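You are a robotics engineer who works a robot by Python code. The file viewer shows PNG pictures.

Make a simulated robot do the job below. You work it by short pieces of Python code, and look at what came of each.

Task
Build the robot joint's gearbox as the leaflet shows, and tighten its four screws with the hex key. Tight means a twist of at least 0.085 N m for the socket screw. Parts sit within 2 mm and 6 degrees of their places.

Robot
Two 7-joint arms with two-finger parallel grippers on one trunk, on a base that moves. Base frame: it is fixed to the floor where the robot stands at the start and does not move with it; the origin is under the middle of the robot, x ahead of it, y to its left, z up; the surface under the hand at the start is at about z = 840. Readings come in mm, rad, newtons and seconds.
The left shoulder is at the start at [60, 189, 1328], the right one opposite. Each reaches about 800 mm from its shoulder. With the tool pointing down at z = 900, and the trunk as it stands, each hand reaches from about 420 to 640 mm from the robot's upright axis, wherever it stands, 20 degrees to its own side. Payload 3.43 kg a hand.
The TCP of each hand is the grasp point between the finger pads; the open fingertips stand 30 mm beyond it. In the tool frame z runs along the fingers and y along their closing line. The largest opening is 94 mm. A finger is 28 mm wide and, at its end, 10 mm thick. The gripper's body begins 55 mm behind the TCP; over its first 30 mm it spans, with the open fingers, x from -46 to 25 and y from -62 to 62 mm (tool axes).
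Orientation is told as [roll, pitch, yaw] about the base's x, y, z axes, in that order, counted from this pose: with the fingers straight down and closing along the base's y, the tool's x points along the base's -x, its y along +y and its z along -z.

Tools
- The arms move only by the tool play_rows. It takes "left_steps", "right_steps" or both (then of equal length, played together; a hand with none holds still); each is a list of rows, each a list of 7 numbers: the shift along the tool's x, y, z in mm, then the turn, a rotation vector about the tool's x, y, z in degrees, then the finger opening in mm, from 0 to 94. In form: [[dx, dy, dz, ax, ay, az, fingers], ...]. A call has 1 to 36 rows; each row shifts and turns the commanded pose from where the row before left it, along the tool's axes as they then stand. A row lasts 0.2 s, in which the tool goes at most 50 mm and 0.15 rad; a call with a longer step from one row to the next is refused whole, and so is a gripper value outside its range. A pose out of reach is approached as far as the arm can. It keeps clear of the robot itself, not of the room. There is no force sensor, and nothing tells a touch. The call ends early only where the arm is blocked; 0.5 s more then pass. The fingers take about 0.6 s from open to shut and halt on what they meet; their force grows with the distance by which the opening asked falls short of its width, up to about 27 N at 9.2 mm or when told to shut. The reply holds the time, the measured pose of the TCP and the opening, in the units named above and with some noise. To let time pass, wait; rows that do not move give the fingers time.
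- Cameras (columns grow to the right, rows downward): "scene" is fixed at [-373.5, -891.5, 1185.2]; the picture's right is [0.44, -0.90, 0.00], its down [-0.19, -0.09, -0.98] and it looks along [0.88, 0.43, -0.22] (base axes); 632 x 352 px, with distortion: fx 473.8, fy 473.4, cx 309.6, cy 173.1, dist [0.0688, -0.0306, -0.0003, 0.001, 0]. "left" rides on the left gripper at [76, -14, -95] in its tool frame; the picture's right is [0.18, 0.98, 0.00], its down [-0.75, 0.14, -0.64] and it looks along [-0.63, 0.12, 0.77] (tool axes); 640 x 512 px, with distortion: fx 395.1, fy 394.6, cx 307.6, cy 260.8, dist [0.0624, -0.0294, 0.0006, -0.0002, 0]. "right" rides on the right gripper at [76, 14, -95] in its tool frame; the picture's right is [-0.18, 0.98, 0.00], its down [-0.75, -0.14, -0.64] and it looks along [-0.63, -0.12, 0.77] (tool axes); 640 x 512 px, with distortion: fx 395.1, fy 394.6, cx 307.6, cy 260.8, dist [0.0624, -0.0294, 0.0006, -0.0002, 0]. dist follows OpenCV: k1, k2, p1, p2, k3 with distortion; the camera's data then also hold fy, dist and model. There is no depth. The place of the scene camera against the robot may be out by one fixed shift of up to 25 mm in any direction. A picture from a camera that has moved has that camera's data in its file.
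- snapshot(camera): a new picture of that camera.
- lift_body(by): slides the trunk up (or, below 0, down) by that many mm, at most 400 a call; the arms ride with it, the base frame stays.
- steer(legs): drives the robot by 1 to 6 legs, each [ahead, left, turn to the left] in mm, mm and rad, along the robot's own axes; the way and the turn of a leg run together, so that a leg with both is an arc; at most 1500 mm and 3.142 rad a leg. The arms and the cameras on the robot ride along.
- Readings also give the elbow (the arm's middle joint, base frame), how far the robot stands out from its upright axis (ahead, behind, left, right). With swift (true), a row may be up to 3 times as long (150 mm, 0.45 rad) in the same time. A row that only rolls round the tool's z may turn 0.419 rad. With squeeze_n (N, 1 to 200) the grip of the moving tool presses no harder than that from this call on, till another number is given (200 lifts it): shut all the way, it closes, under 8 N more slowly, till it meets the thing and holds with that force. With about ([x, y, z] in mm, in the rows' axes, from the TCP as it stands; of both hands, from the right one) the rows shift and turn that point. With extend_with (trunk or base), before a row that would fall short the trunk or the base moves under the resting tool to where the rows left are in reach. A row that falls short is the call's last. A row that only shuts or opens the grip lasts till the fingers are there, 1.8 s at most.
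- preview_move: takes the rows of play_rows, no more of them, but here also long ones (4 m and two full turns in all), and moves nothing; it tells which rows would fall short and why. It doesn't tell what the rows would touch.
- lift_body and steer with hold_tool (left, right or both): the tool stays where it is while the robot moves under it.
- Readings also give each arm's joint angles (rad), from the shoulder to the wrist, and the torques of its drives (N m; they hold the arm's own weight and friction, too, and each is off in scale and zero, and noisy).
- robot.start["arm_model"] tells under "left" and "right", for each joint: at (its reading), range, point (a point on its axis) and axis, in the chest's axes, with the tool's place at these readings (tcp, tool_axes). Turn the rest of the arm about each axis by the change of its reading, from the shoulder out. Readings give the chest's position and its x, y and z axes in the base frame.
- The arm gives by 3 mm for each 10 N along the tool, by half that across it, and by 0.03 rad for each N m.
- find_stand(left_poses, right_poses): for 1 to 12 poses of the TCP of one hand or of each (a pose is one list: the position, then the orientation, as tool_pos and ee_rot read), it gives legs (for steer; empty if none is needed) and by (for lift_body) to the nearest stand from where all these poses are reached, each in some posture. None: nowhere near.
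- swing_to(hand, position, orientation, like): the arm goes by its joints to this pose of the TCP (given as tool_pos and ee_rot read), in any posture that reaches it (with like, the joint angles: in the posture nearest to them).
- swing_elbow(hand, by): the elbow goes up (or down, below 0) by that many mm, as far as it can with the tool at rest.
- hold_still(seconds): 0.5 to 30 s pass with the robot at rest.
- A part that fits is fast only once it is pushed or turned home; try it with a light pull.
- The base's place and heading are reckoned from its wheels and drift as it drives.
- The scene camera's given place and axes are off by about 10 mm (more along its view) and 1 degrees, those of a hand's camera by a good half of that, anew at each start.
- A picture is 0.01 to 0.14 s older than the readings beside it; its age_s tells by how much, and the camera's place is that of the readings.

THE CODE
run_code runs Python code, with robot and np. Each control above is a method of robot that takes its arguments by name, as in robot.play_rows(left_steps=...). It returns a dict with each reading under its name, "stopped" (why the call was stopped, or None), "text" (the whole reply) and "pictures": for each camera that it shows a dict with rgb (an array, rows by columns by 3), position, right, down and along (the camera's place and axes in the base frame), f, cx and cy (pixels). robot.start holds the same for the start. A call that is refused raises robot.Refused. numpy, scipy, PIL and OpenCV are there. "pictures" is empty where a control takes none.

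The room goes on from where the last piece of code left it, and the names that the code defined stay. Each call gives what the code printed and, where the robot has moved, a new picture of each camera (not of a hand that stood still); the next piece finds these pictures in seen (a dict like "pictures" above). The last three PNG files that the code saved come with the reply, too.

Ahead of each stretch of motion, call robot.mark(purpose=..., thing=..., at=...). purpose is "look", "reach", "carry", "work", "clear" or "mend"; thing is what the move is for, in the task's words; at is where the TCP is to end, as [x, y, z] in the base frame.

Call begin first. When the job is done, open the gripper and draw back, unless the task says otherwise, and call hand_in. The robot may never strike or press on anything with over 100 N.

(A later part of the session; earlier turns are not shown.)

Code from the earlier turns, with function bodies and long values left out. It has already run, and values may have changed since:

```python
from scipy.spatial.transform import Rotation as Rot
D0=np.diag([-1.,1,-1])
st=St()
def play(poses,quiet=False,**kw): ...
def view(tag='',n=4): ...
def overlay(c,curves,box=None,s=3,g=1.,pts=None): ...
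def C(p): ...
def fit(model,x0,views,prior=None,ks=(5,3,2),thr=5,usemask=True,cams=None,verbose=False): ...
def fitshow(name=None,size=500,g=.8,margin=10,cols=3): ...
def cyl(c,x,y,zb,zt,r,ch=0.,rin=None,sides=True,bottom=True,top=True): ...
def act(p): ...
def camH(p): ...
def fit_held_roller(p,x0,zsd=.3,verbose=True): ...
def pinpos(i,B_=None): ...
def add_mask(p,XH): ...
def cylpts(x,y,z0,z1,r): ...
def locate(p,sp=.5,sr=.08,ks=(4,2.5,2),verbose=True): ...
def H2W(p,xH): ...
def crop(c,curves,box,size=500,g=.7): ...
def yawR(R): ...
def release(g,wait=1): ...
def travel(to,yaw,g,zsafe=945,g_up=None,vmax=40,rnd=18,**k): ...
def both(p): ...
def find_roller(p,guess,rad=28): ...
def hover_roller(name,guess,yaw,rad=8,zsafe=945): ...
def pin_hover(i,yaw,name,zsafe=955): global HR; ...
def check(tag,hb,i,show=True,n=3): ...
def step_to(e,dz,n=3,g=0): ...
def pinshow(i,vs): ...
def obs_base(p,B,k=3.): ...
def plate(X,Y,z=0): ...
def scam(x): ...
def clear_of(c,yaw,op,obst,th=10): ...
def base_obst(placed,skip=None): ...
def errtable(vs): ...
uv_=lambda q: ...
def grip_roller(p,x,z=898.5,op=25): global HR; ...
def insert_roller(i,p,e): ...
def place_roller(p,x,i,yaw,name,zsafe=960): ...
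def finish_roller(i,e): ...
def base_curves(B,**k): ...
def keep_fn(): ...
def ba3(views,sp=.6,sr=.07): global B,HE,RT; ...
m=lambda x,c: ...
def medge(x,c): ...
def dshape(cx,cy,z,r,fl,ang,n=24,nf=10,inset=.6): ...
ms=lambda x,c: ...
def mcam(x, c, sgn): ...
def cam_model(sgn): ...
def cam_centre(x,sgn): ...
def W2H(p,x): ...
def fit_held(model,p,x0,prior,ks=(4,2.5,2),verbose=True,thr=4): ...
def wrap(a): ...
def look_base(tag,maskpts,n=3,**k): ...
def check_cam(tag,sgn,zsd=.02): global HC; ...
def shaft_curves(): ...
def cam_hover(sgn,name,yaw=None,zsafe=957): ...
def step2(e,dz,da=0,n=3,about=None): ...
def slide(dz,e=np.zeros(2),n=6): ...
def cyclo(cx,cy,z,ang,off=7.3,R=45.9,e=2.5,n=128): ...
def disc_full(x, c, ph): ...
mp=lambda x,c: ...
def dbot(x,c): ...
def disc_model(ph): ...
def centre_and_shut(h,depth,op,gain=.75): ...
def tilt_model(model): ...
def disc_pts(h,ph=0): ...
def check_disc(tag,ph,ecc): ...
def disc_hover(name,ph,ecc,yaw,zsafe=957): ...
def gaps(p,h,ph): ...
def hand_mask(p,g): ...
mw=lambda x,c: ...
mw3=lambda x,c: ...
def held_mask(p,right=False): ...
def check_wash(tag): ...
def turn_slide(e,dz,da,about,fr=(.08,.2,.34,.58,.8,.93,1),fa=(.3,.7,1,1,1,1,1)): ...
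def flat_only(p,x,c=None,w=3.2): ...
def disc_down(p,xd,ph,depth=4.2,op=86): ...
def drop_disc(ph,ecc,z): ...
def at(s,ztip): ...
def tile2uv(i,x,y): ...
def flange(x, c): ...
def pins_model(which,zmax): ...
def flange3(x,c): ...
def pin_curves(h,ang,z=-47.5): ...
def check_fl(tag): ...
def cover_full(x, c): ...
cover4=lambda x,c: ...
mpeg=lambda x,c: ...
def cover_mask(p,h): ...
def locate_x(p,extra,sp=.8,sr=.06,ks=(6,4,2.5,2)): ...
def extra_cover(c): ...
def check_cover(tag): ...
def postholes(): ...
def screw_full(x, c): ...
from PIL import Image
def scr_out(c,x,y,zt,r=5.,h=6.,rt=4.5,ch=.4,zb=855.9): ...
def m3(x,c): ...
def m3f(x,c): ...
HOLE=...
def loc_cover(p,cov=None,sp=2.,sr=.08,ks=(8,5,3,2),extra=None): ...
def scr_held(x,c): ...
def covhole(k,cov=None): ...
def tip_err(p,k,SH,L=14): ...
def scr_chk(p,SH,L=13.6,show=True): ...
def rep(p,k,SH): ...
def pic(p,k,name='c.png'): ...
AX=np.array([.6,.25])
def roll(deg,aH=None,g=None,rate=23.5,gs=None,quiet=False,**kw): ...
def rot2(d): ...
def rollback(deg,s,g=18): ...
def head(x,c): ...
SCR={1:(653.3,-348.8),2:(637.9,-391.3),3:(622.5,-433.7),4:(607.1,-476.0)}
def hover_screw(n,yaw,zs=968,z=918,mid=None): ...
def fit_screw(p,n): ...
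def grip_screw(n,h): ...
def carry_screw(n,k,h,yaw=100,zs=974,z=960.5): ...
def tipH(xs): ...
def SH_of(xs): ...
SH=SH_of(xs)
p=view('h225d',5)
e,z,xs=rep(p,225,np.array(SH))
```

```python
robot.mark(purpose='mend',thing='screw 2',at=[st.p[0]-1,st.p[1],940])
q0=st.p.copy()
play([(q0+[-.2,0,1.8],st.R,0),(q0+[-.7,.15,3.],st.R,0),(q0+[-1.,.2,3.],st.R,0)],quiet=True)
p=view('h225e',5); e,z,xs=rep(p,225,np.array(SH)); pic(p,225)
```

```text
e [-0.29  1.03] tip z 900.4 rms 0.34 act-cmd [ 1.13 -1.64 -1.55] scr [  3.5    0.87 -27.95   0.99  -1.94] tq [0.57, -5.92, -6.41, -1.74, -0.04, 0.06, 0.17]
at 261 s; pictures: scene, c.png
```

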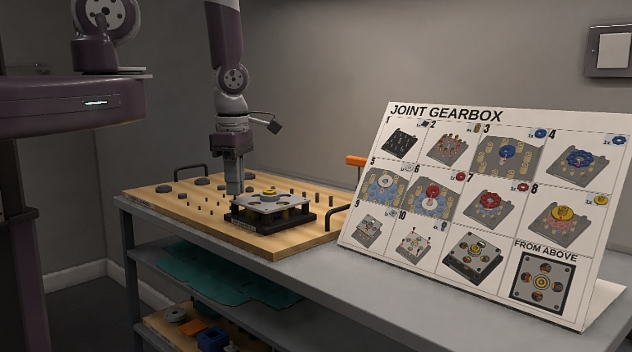

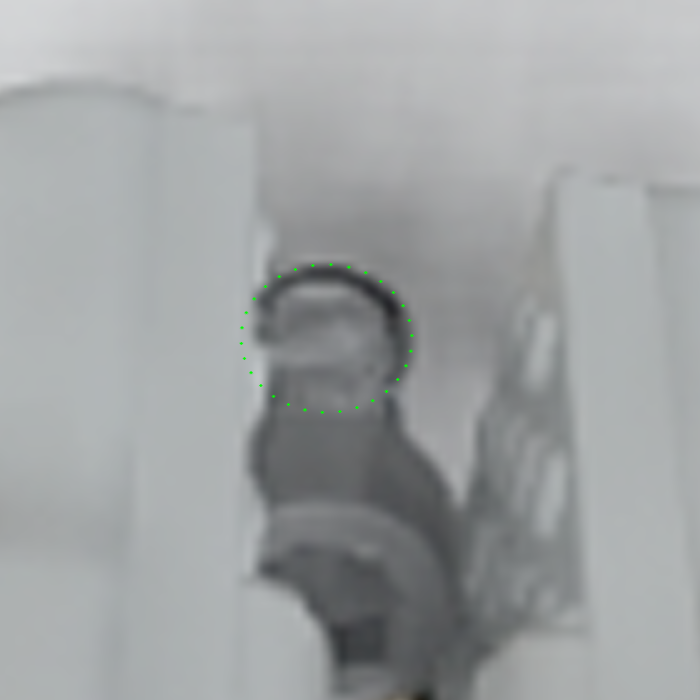

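```python
q0=st.p.copy()
play([(q0+[0,-.4,0],st.R,0),(q0+[0,-.7,-.5],st.R,0),(q0+[0,-.7,-1.5],st.R,0)],quiet=True)
p=view('h225f',5); e,z,xs=rep(p,225,np.array(SH)); pic(p,225)
```

```text
e [-0.36  1.24] tip z 898.9 rms 0.34 act-cmd [ 1.   -0.76 -1.63] scr [  3.46   0.95 -27.92   0.81  -1.53] tq [0.34, -6.31, -6.38, -1.48, -0.01, 0.04, 0.14]
at 262 s; pictures: scene, c.png
```

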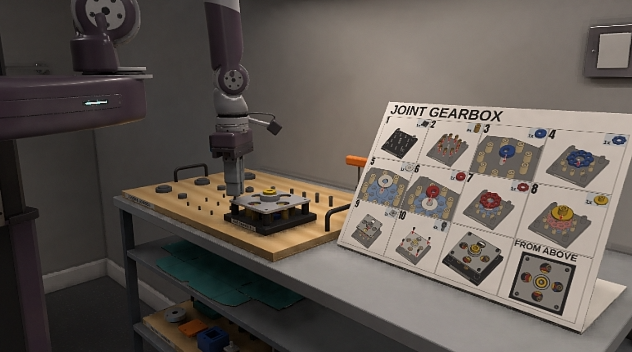

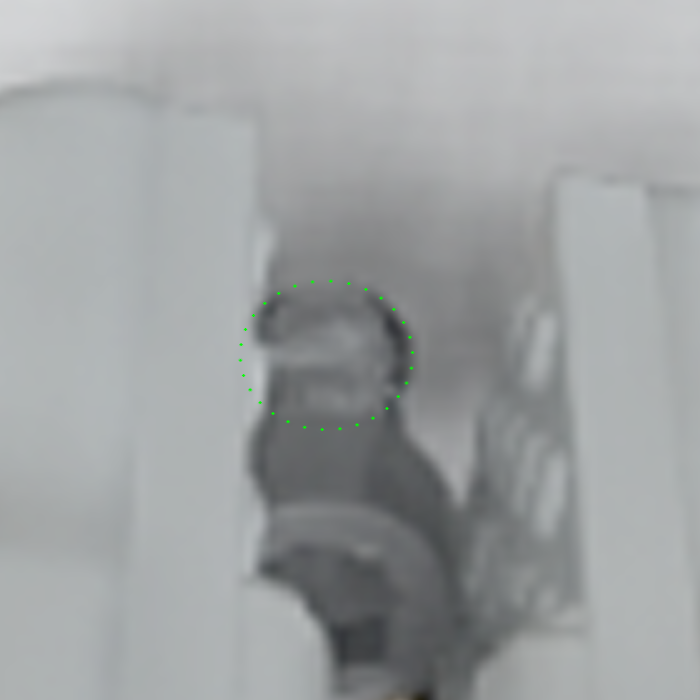

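```python
robot.mark(purpose='carry',thing='screw 2',at=[st.p[0],st.p[1],940])
step2(np.array([0,.5]),3.2)
p=view('h225g',5); e,z,xs=rep(p,225,np.array(SH)); pic(p,225)
if st.r['left_joint torques'][1]<-5.9:
    step2(np.array([0,.3*e[1]]),z-892.6)
    p=view('h225h',5); e,z,xs=rep(p,225,np.array(SH)); pic(p,225)
```

```text
e [-0.16  0.33] tip z 895.9 rms 0.35 act-cmd [ 1.16 -1.18 -1.44] scr [  3.51   0.88 -27.97   0.92  -1.98] tq [0.62, -5.99, -6.18, -1.95, -0.03, -0.07, 0.17]
e [-0.21  0.29] tip z 895.8 rms 0.36 act-cmd [ 1.04 -1.1   1.74] scr [  3.54   0.87 -27.97   1.21  -2.18] tq [0.0, -4.12, -4.77, -1.85, 0.04, -0.29, 0.14]
at 263 s; pictures: scene, c.png
```

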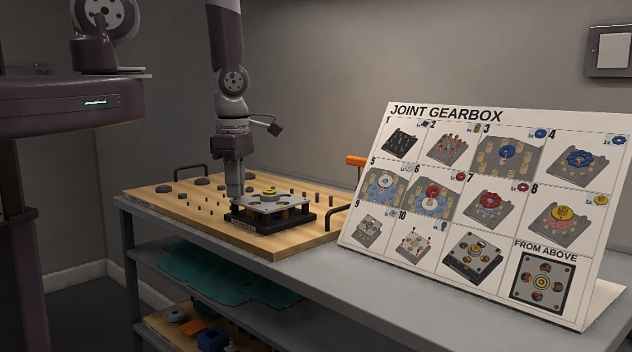

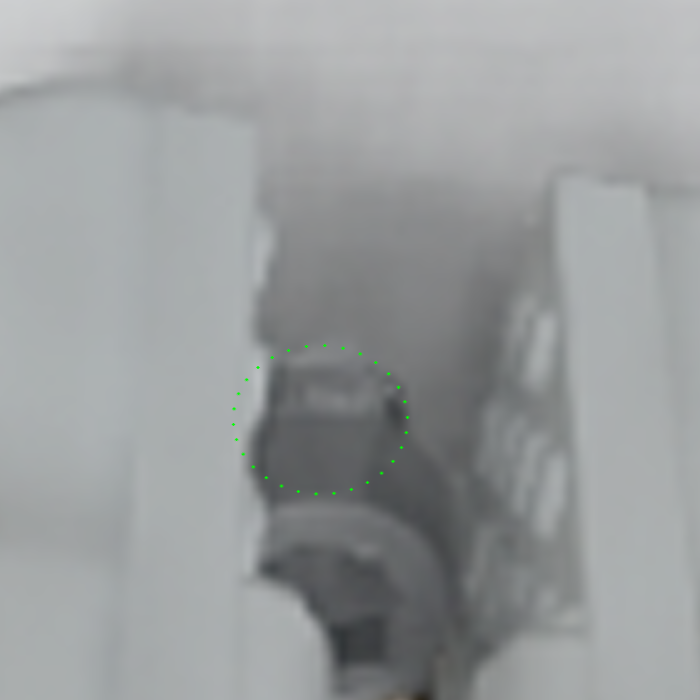

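```python
print(W2H(p,[*HOLE[225],902.6,0]), W2H(p,[*covhole(225),902.6,0]))
q0=st.p.copy()
play([(q0+[0,.3,1.],st.R,0),(q0+[0,.7,1.6],st.R,0),(q0+[0,.9,1.6],st.R,0)],quiet=True)
p=view('h225i',5); e,z,xs=rep(p,225,np.array(SH)); pic(p,225)
print(W2H(p,[*HOLE[225],902.6,0]))
```

```text
[  3.1    0.98 -40.2  -99.98] [  3.09   0.43 -40.2  -99.98]
e [-0.32  0.24] tip z 895.7 rms 0.34 act-cmd [ 0.96 -1.91  0.09] scr [  3.59   0.88 -28.05   0.83  -2.08] tq [0.2, -4.32, -4.59, -1.51, -0.02, 0.0, 0.16]
[  3.1    0.87 -40.13 -99.95]
at 264 s; pictures: scene, c.png
```

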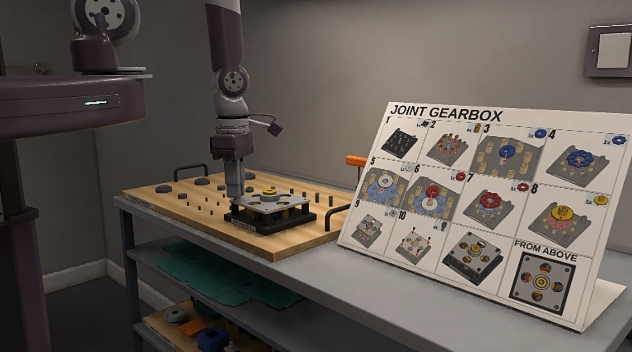

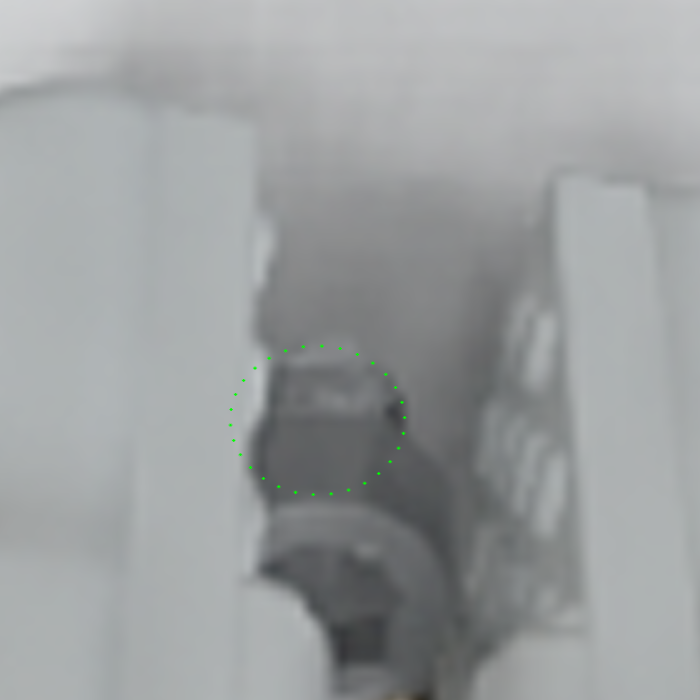

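```python
robot.mark(purpose='work',thing='screw 2',at=[float(v) for v in st.p])
roll(300,[2.4,.6])
p=view('s2_turn1',5); loc_cover(p); print(p['rms'],act(p)[0],act(p)[0]-st.p,W2H(p,[*HOLE[225],902.6,0])); pic(p,225)
```

```text
t 267.1 cmd [ 422.63 -336.29  942.65] 160.0 meas [424.8, -338.2, 940.7] [  0.17  -0.11 159.8 ] w 8.4 tq [1.2, -7.64, -6.36, -1.72, -0.08, 0.56, 0.16] 
0.4162538505861902 [ 424.41 -337.02  940.17] [ 1.78 -0.73 -2.48] [   3.14    1.47  -37.59 -160.21]
at 267 s; pictures: scene, left, c.png
```

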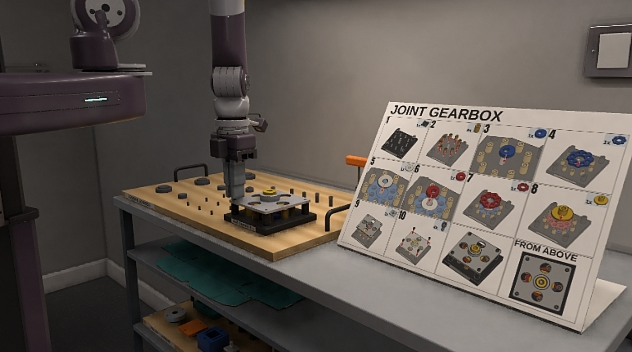

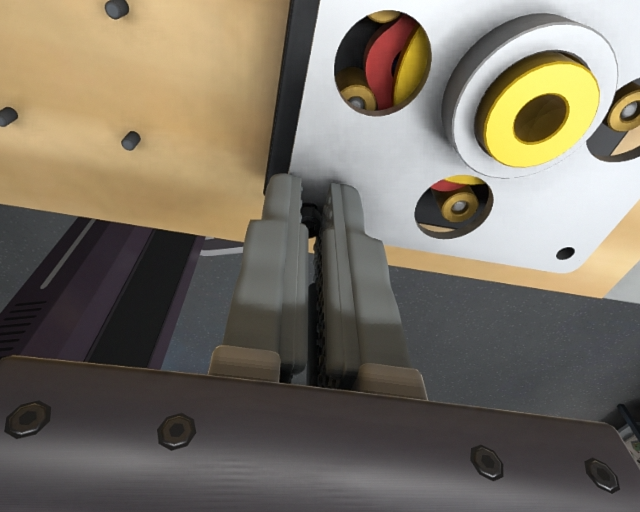

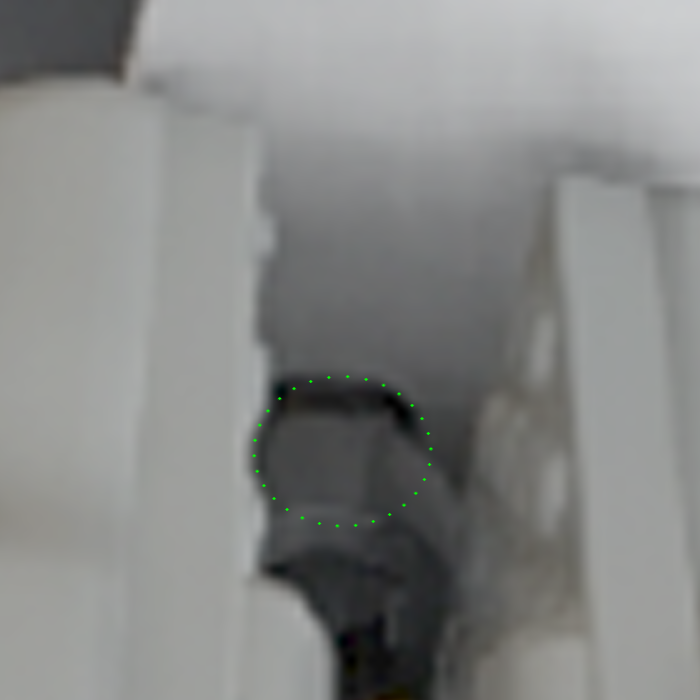

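```python
robot.mark(purpose='clear',thing='screw 2',at=[st.p[0],st.p[1],968])
release(18)
p=hover_screw(3,-20,mid=-110); h=fit_screw(p,3); print(st.r['left_joint angles'])
```

```text
t 275.5 cmd [ 620.63 -433.38  918.  ] [  0.   0. -20.] meas [620.8, -435.3, 915.1] [  0.23   0.   -19.82] w 25.3  
fit [ 877.67  623.35 -434.01] +- [0.36 0.22 0.04] rms 0.31 [88]
in hand [  2.36   2.65 -37.03] act-cmd [-0.5  -2.37 -3.31]
[0.97, 0.937, 0.445, 1.379, -0.009, 0.379, 0.279]
at 276 s; pictures: scene, left, f.png
```

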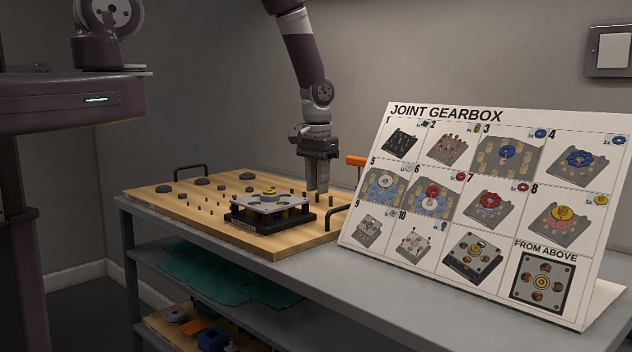

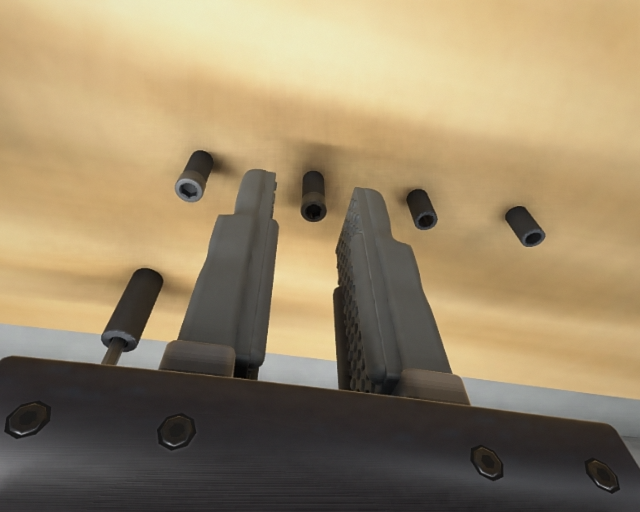

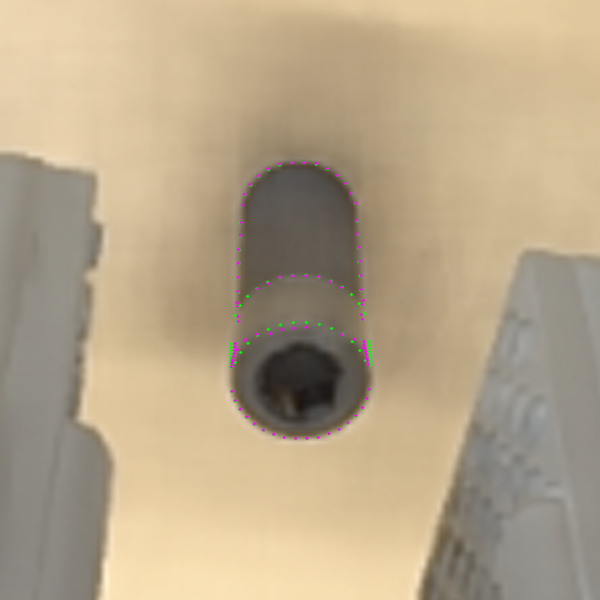

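```python
SROW={1:(653.25,-348.78),2:(637.89,-391.25),3:(622.54,-433.66),4:(607.2,-476.05)}
def fit_screw(p,n):
    def m(x,c):
        o=[]; Rm=rot2(x[3])
        for i in SROW:
            q=np.array(x[:2])+Rm@(np.array(SROW[i])-SROW[n])
            if i>=n: o+=scr_out(c,q[0],q[1],x[2],4.86,6,4.48,.13,x[2]-23.3)
            else: o+=cyl(c,q[0],q[1],x[2]-23.3,x[2]-6,4.48)
        return o
    x=fit(m,[*SROW[n],878.9,0],[p],prior=[4,4,1.5,.3],ks=(8,5,3,1.5),verbose=True)
    h=W2H(p,x)[:3]; print('in hand',h,'act-cmd',act(p)[0]-st.p); fitshow('f.png',700,.6,10); return h
h=fit_screw(p,3)
p,h=grip_screw(3,h)
```

```text
fit [ 622.96 -434.01  878.28    0.03] +- [0.03 0.02 0.04 0.02] rms 0.28 [292]
in hand [  1.98   2.52 -36.43] act-cmd [-0.5  -2.37 -3.31]
fit [ 622.65 -433.78  878.41    0.09] +- [0.02 0.02 0.04 0.02] rms 0.28 [275]
in hand [  0.6   -0.96 -28.11] act-cmd [ 0.07 -0.67 -2.15]
at 277 s; pictures: scene, left, f.png
```

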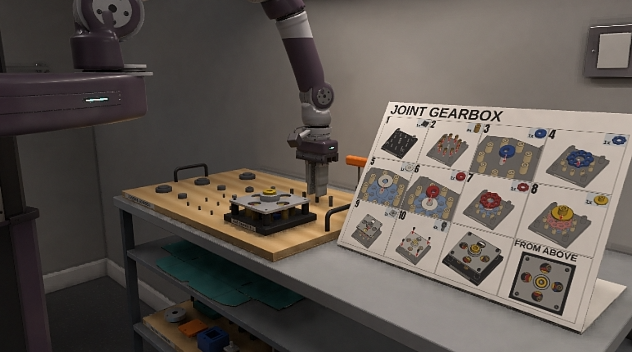

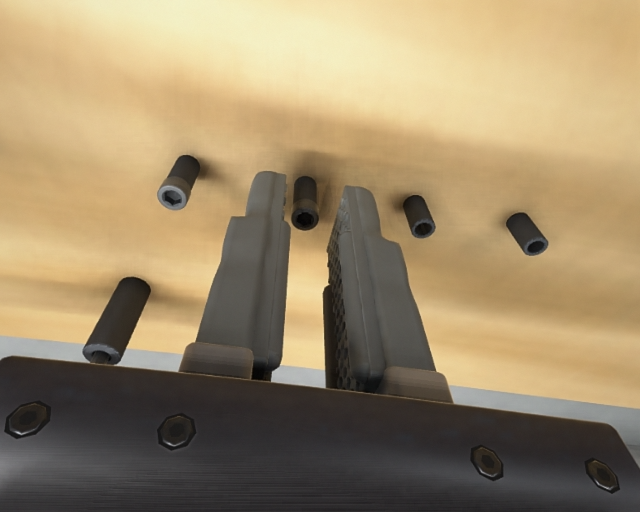

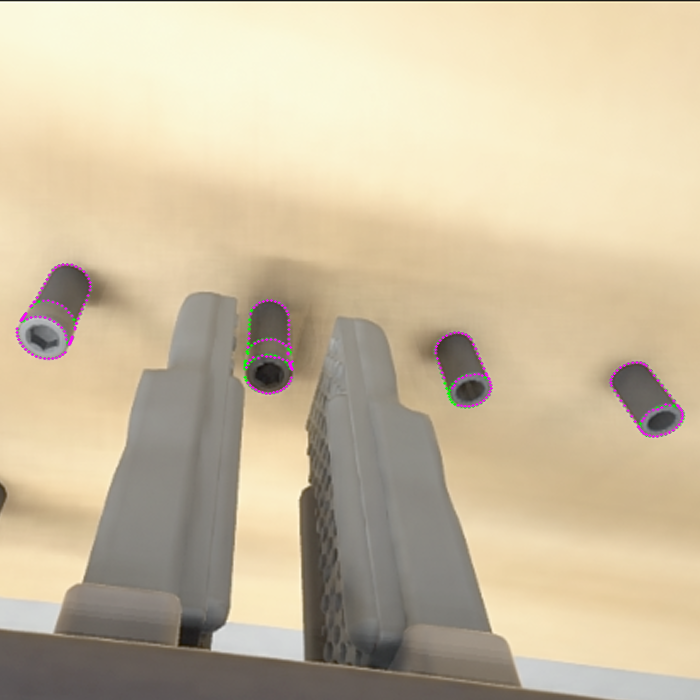

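```python
q0=st.p.copy(); d=st.R@D0@[0,-.9,-1.1]
play([(q0+.7*d,st.R,16),(q0+d,st.R,15)],quiet=True)
p=view('at_s3b',4); p['d']=np.r_[both(p),0,0,0]; h=fit_screw(p,3); h3=h.copy()
assert abs(h[1]-.35)<1.2 and -28.3<h[2]<-25.5
p=carry_screw(3,315,h,zs=979,z=961)
loc_cover(p); print(p['rms'],act(p)[0],st.r['left_joint angles'],st.r['left_joint torques'])
xs=fit(scr_held,[h[0],.38,h[2],13.5,0,0,2.91],[p],prior=[.7,.5,.3,.3,3,5,.01],cams=[camH(p)],ks=(2.5,2,1.5),usemask=False,verbose=True,thr=4)
fitshow('f.png',700,.5,22)
SH=SH_of(xs); print(SH,tip_err(p,315,SH),covhole(315),HOLE[315])
```

```text
fit [ 621.78 -434.16  878.97    0.16] +- [0.02 0.02 0.04 0.02] rms 0.28 [281]
in hand [  0.17   0.74 -26.54] act-cmd [-0.6  -2.   -2.06]
t 278.4 cmd [ 621.96 -432.97  907.57] [  0.   0. -20.] meas [622.5, -435.3, 905.5] [  0.06  -0.29 -19.82] w 8.8  
t 282.6 cmd [ 384.78 -433.98  961.  ] [  0.   0. 100.] meas [384.9, -437.0, 960.0] [  0.11  -0.29 100.04] w 8.6  
0.29431600434909255 [ 385.75 -436.26  959.92] [0.438, 0.386, 0.853, 1.85, -0.019, 0.054, 2.915] [0.7, -9.29, -6.01, -1.61, -0.14, -0.01, 0.21]
fit [ -0.09   0.4  -26.62  13.36   0.49   3.19   2.91] +- [0.18 0.09 0.27 0.24 0.43 0.53 0.01] rms 0.37 [54]
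[ -1.04   0.54 -26.59] (array([-0.25, -2.34]), np.float64(913.3255538722891)) [ 385.82 -434.77] [ 385.4  -434.87]
at 283 s; pictures: scene, left, f.png
```

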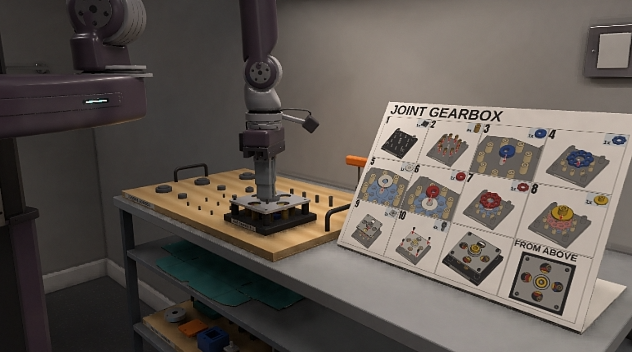

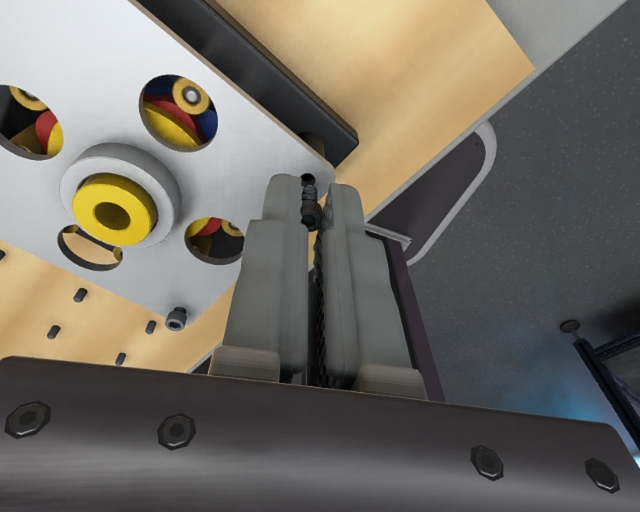

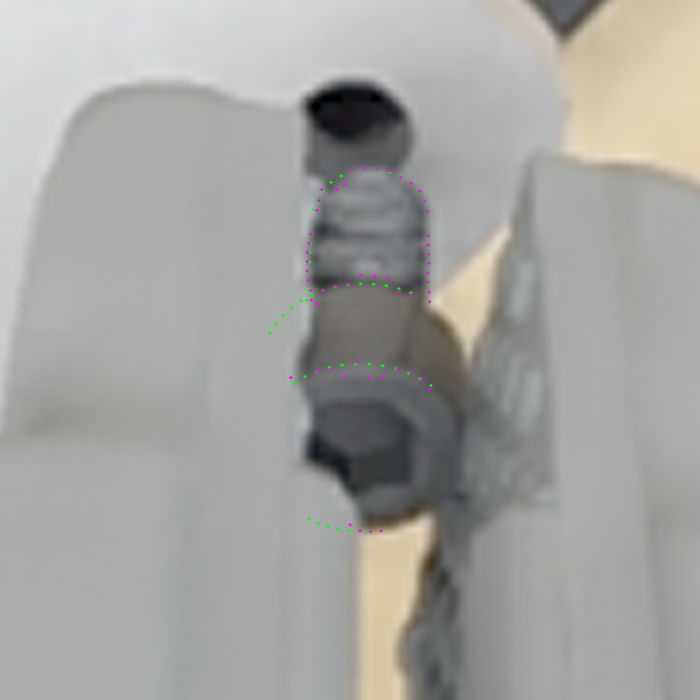

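```python
xs3=xs.copy(); SH=np.array([-.8,.5,-26.6])
e,z=tip_err(p,315,SH)
step2(.7*e,5.,-2.5)
p=view('h315b',5); loc_cover(p); e,z=tip_err(p,315,SH); print(e,z,p['rms'],act(p)[0]-st.p,st.r['left_joint torques']); pic(p,315)
step2(.7*e,z-905.6)
p=view('h315c',5); loc_cover(p); e,z=tip_err(p,315,SH); print(e,z,p['rms'],act(p)[0]-st.p,st.r['left_joint torques']); pic(p,315,'d.png')
```

```text
[-0.14 -0.81] 907.3865285301381 0.30319004643556896 [ 0.74 -2.19 -2.01] [0.57, -8.97, -6.43, -1.57, -0.15, 0.1, 0.22]
[0.63 0.17] 904.6567262547346 0.32941083465987836 [ 1.45 -1.83 -2.96] [0.99, -9.54, -6.52, -1.53, -0.14, 0.01, 0.13]
at 285 s; pictures: scene, left, c.png, d.png
```

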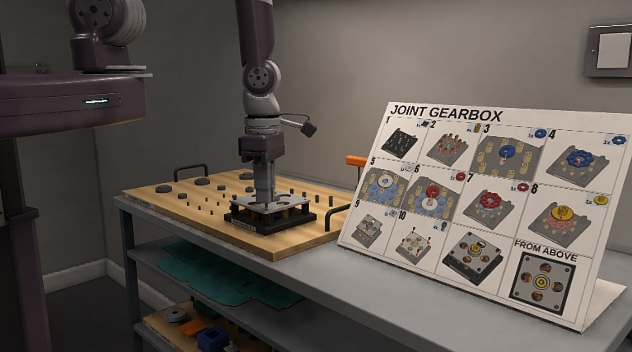

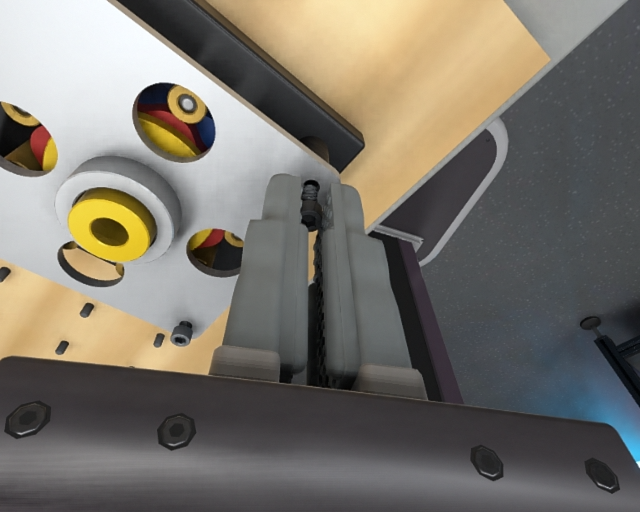

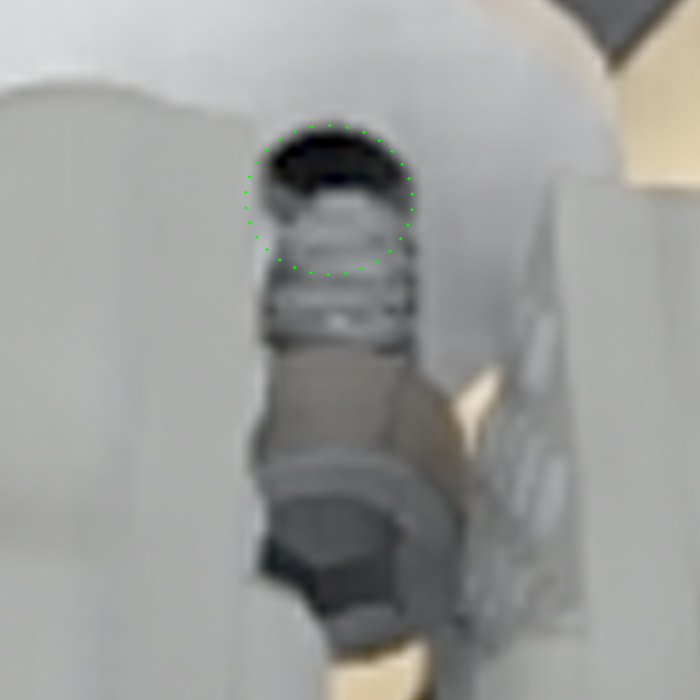

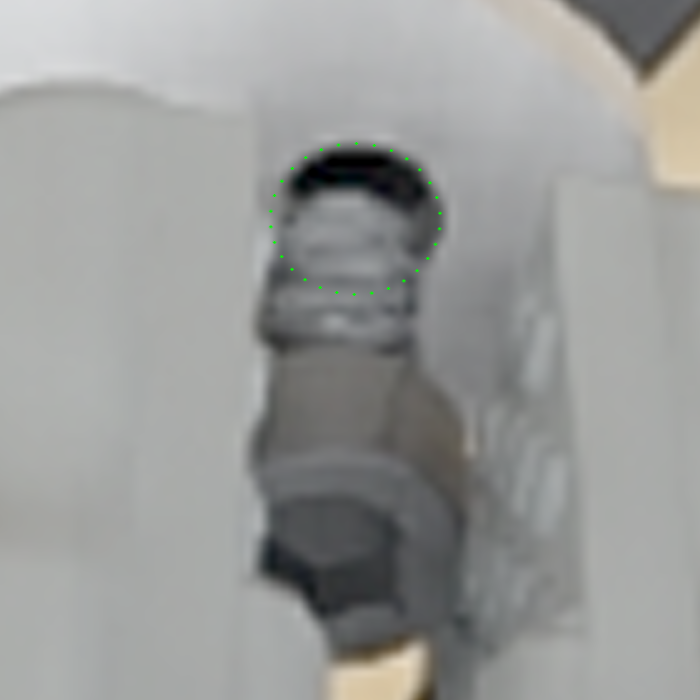

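```python
step2(.9*e,3.2)
p=view('h315d',5); e,z,xs=rep(p,315,SH); pic(p,315)
if st.r['left_joint torques'][1]<-8.2:
    step2(.8*e,3.)
    p=view('h315e',5); e,z,xs=rep(p,315,SH); pic(p,315,'d.png')
```

```text
e [0.36 1.1 ] tip z 902.0 rms 0.32 act-cmd [ 1.76 -0.73 -2.45] scr [ -1.19   0.09 -25.21   0.72   5.48] tq [0.67, -9.71, -6.14, -1.7, -0.13, -0.02, 0.22]
e [ 0.21 -0.27] tip z 899.1 rms 0.35 act-cmd [ 1.94 -1.29 -2.33] scr [ -1.14   0.27 -25.22   0.37   5.08] tq [0.44, -9.7, -6.96, -1.91, 0.01, -0.12, 0.13]
at 286 s; pictures: scene, left, c.png, d.png
```

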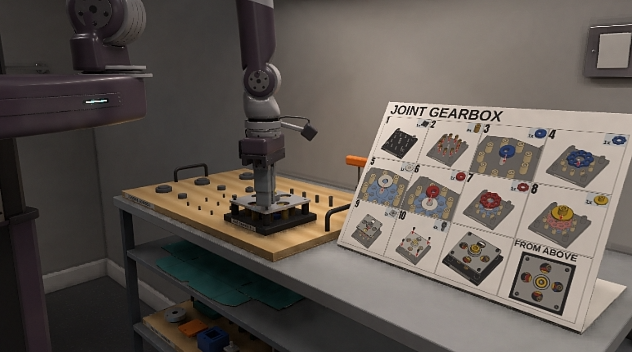

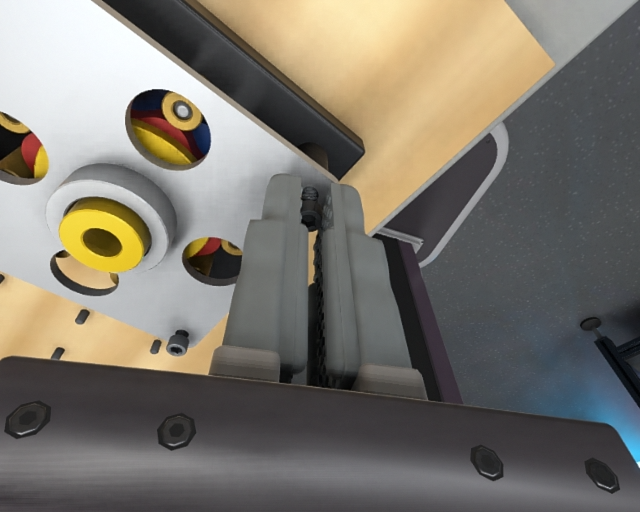

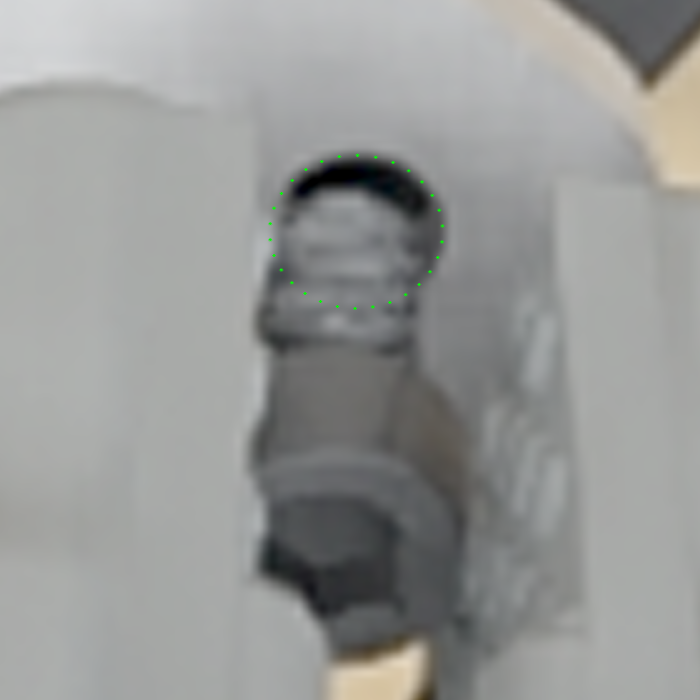

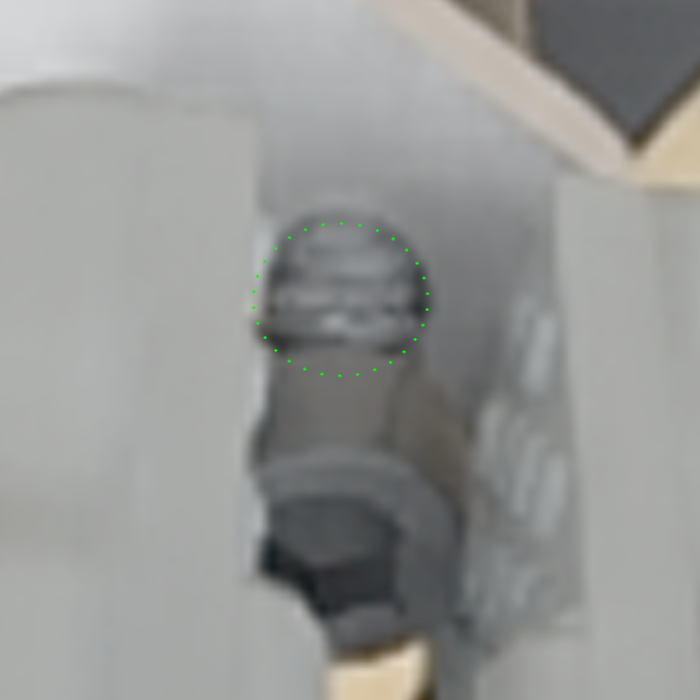

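```python
step2(np.array([.2,-.1]),3.3)
p=view('h315f',5); e,z,xs=rep(p,315,SH); pic(p,315)
if st.r['left_joint torques'][1]<-8.3:
    step2(.5*e,2.8)
    p=view('h315g',5); e,z,xs=rep(p,315,SH); pic(p,315,'d.png')
```

```text
e [ 0.05 -0.14] tip z 896.5 rms 0.36 act-cmd [ 1.97 -1.23 -1.62] scr [ -0.96   0.28 -25.32   0.36   3.3 ] tq [0.13, -8.58, -5.27, -1.48, 0.04, 0.08, 0.11]
e [ 0.03 -0.06] tip z 896.4 rms 0.36 act-cmd [ 1.86 -1.06  1.13] scr [ -1.1    0.32 -25.24  -0.14   5.76] tq [0.55, -7.23, -4.75, -0.83, -0.04, 0.14, 0.19]
at 288 s; pictures: scene, c.png, d.png
```

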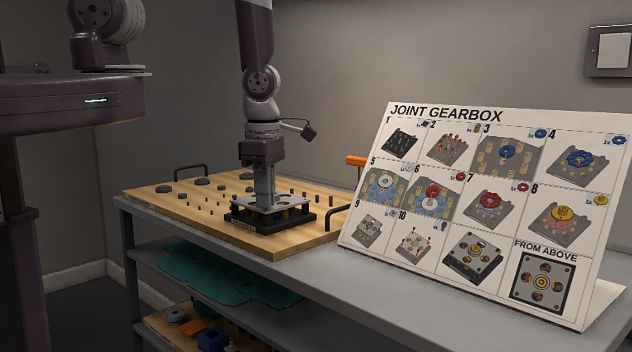

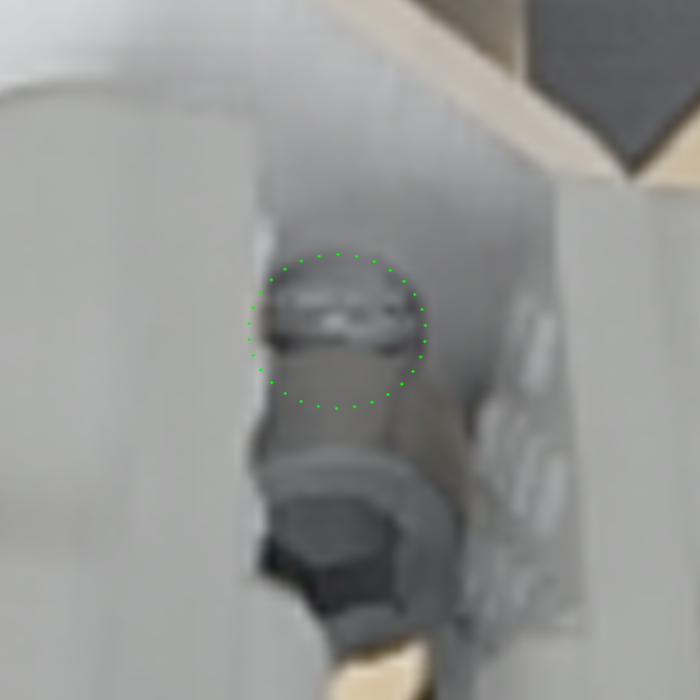

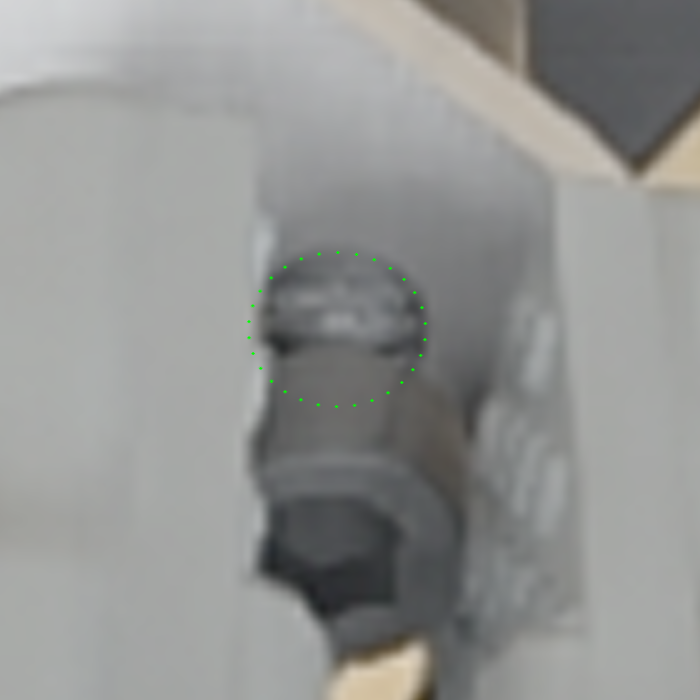

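```python
hh=W2H(p,[*HOLE[315],902.6,0]); print(hh, act(p)[0], st.r['left_joint angles'])
robot.mark(purpose='work',thing='screw 3',at=[float(v) for v in st.p])
roll(300,[-.6-AX[0],.5-AX[1]])
p=view('s3_turn1',5); loc_cover(p); print(p['rms'],act(p)[0],act(p)[0]-st.p,W2H(p,[*HOLE[315],902.6,0])); pic(p,315)
```

```text
[ -0.78   0.75 -40.44 -97.4 ] [ 385.83 -433.87  943.04] [0.443, 0.316, 1.061, 1.688, -0.035, 0.07, 2.883]
t 291.2 cmd [ 382.87 -433.34  941.91] 157.5 meas [384.5, -433.8, 940.9] [ -0.06  -0.11 157.56] w 8.6 tq [-0.17, -10.19, -6.0, -1.41, -0.05, -0.08, 0.2] 
0.29231253980002675 [ 385.21 -433.88  940.44] [ 2.34 -0.55 -1.48] [  -0.61    0.85  -37.84 -157.5 ]
at 291 s; pictures: scene, left, c.png
```

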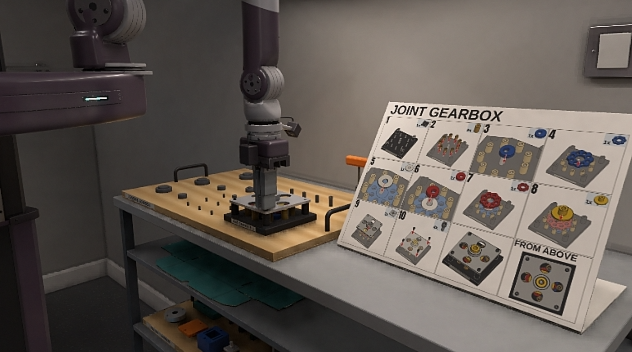

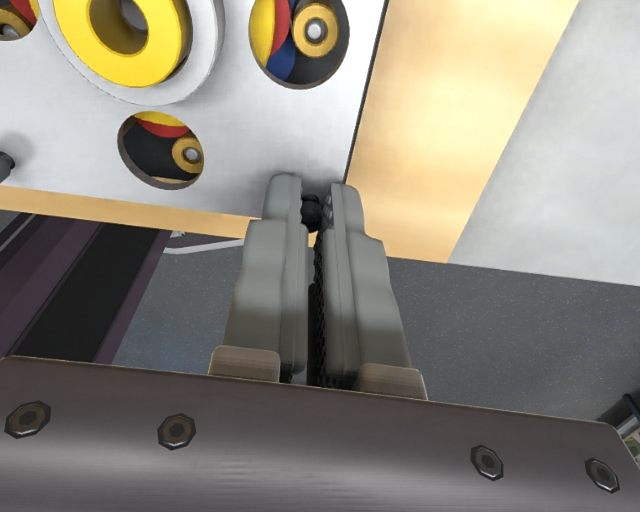

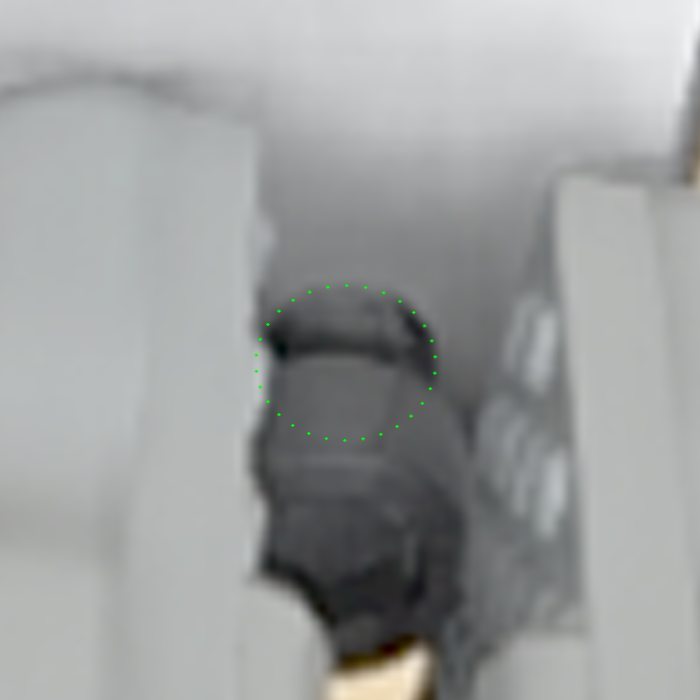

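```python
robot.mark(purpose='clear',thing='screw 3',at=[st.p[0],st.p[1],970])
release(18)
SCR[4]=(SROW[4][0]+1.3,SROW[4][1]+.8)
p=hover_screw(4,-20,zs=972,z=919,mid=-112); h=fit_screw(p,4); print(st.r['left_joint angles'])
```

```text
t 297.7 cmd [ 606.63 -474.93  919.  ] [  0.   0. -20.] meas [609.1, -476.4, 917.1] [  0.06   0.06 -19.77] w 25.5  
fit [ 607.17 -476.08  878.85    0.02] +- [0.05 0.02 0.05 0.02] rms 0.30 [257]
in hand [ -0.08   0.02 -38.33] act-cmd [ 0.52 -1.16 -1.82]
[0.88, 1.037, 0.279, 1.419, 0.003, 0.403, 0.36]
at 298 s; pictures: scene, left, f.png
```

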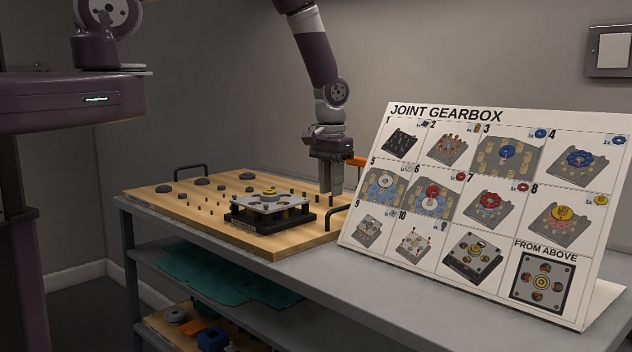

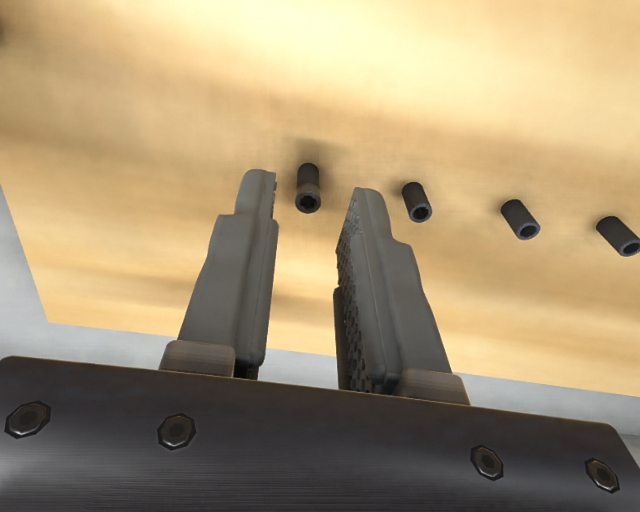

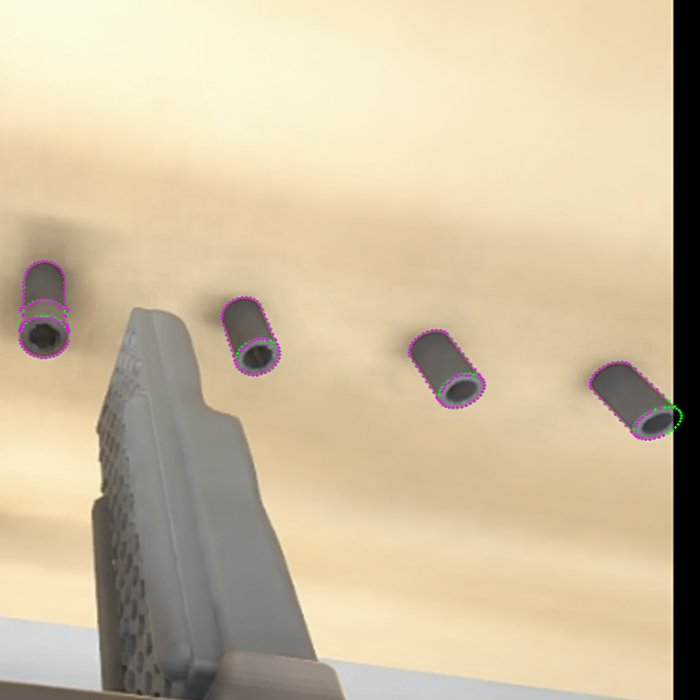

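```python
p,h=grip_screw(4,h)
if not(abs(h[1]-.35)<.9 and -27.9<h[2]<-26):
    q0=st.p.copy(); d=st.R@D0@[0,.7*(h[1]-.35),.8*(h[2]+27.1)]
    play([(q0+.7*d,st.R,16),(q0+d,st.R,15)],quiet=True)
    p=view('at_s4b',4); p['d']=np.r_[both(p),0,0,0]; h=fit_screw(p,4)
h4=h.copy()
assert abs(h[1]-.35)<1.2 and -28.3<h[2]<-25.5
p=carry_screw(4,45,h,zs=972,z=960)
loc_cover(p); print(p['rms'],act(p)[0],st.r['left_joint angles'],st.r['left_joint torques'])
xs=fit(scr_held,[h[0],.38,h[2],13.5,0,0,2.91],[p],prior=[.7,.5,.3,.3,3,5,.01],cams=[camH(p)],ks=(2.5,2,1.5),usemask=False,verbose=True,thr=4)
fitshow('f.png',700,.5,22)
SH=SH_of(xs); print(SH,tip_err(p,45,SH),covhole(45),HOLE[45])
```

```text
fit [ 605.92 -475.54  878.21   -0.  ] +- [0.05 0.02 0.06 0.02] rms 0.30 [225]
in hand [  0.14   0.79 -26.41] act-cmd [-0.49 -1.38 -3.16]
t 299.8 cmd [ 606.03 -474.99  907.77] [  0.   0. -20.] meas [607.3, -476.3, 904.3] [ -0.23  -0.11 -19.82] w 9.0  
t 304.0 cmd [ 482.31 -469.33  960.  ] [  0.   0. 100.] meas [485.4, -471.5, 958.2] [-0.23  0.11 99.92] w 8.5  
0.5237789101097813 [ 484.06 -468.08  956.91] [0.658, 0.707, 0.452, 1.787, -0.009, 0.19, 2.683] [0.66, -12.73, -6.54, -1.88, -0.14, -0.03, 0.14]
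fit [  0.25   0.53 -26.46  13.31   0.14  -0.06   2.91] +- [0.18 0.09 0.27 0.25 0.39 0.47 0.01] rms 0.37 [57]
[  0.26   0.58 -26.46] (array([0.33, 2.3 ]), np.float64(910.4518362331061)) [ 483.36 -470.28] [ 482.94 -470.25]
at 304 s; pictures: scene, left, f.png
```

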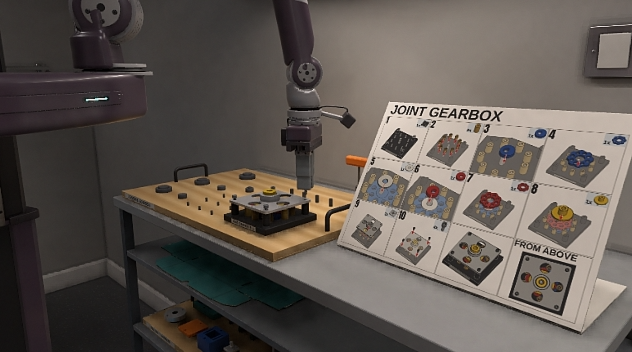

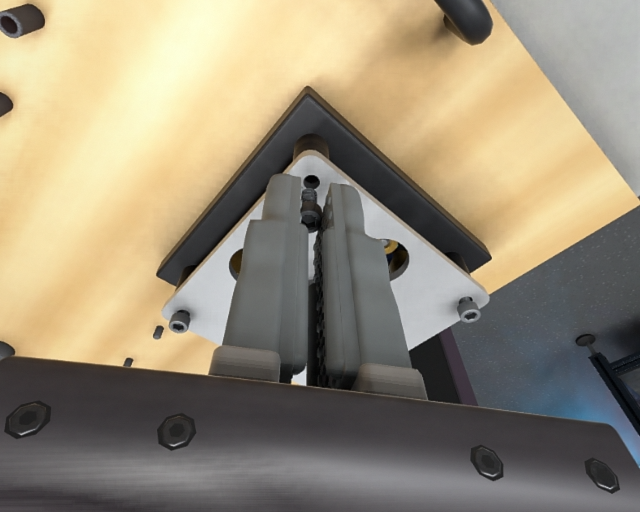

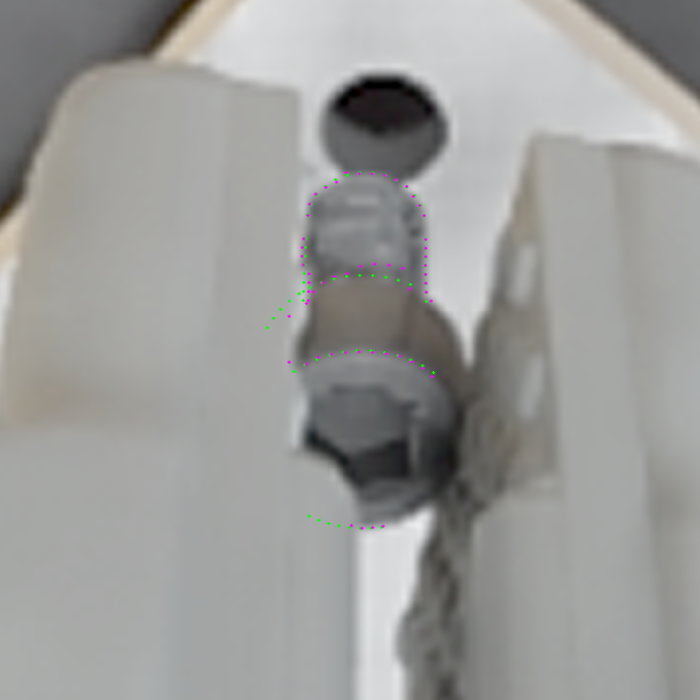

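```python
a=overlay(C(p),[p['used'][0]],(120,60,520,380),3,1,p['used'][1])
Image.fromarray(a).save('o.png')
```

```text
at 304 s; pictures: o.png
```

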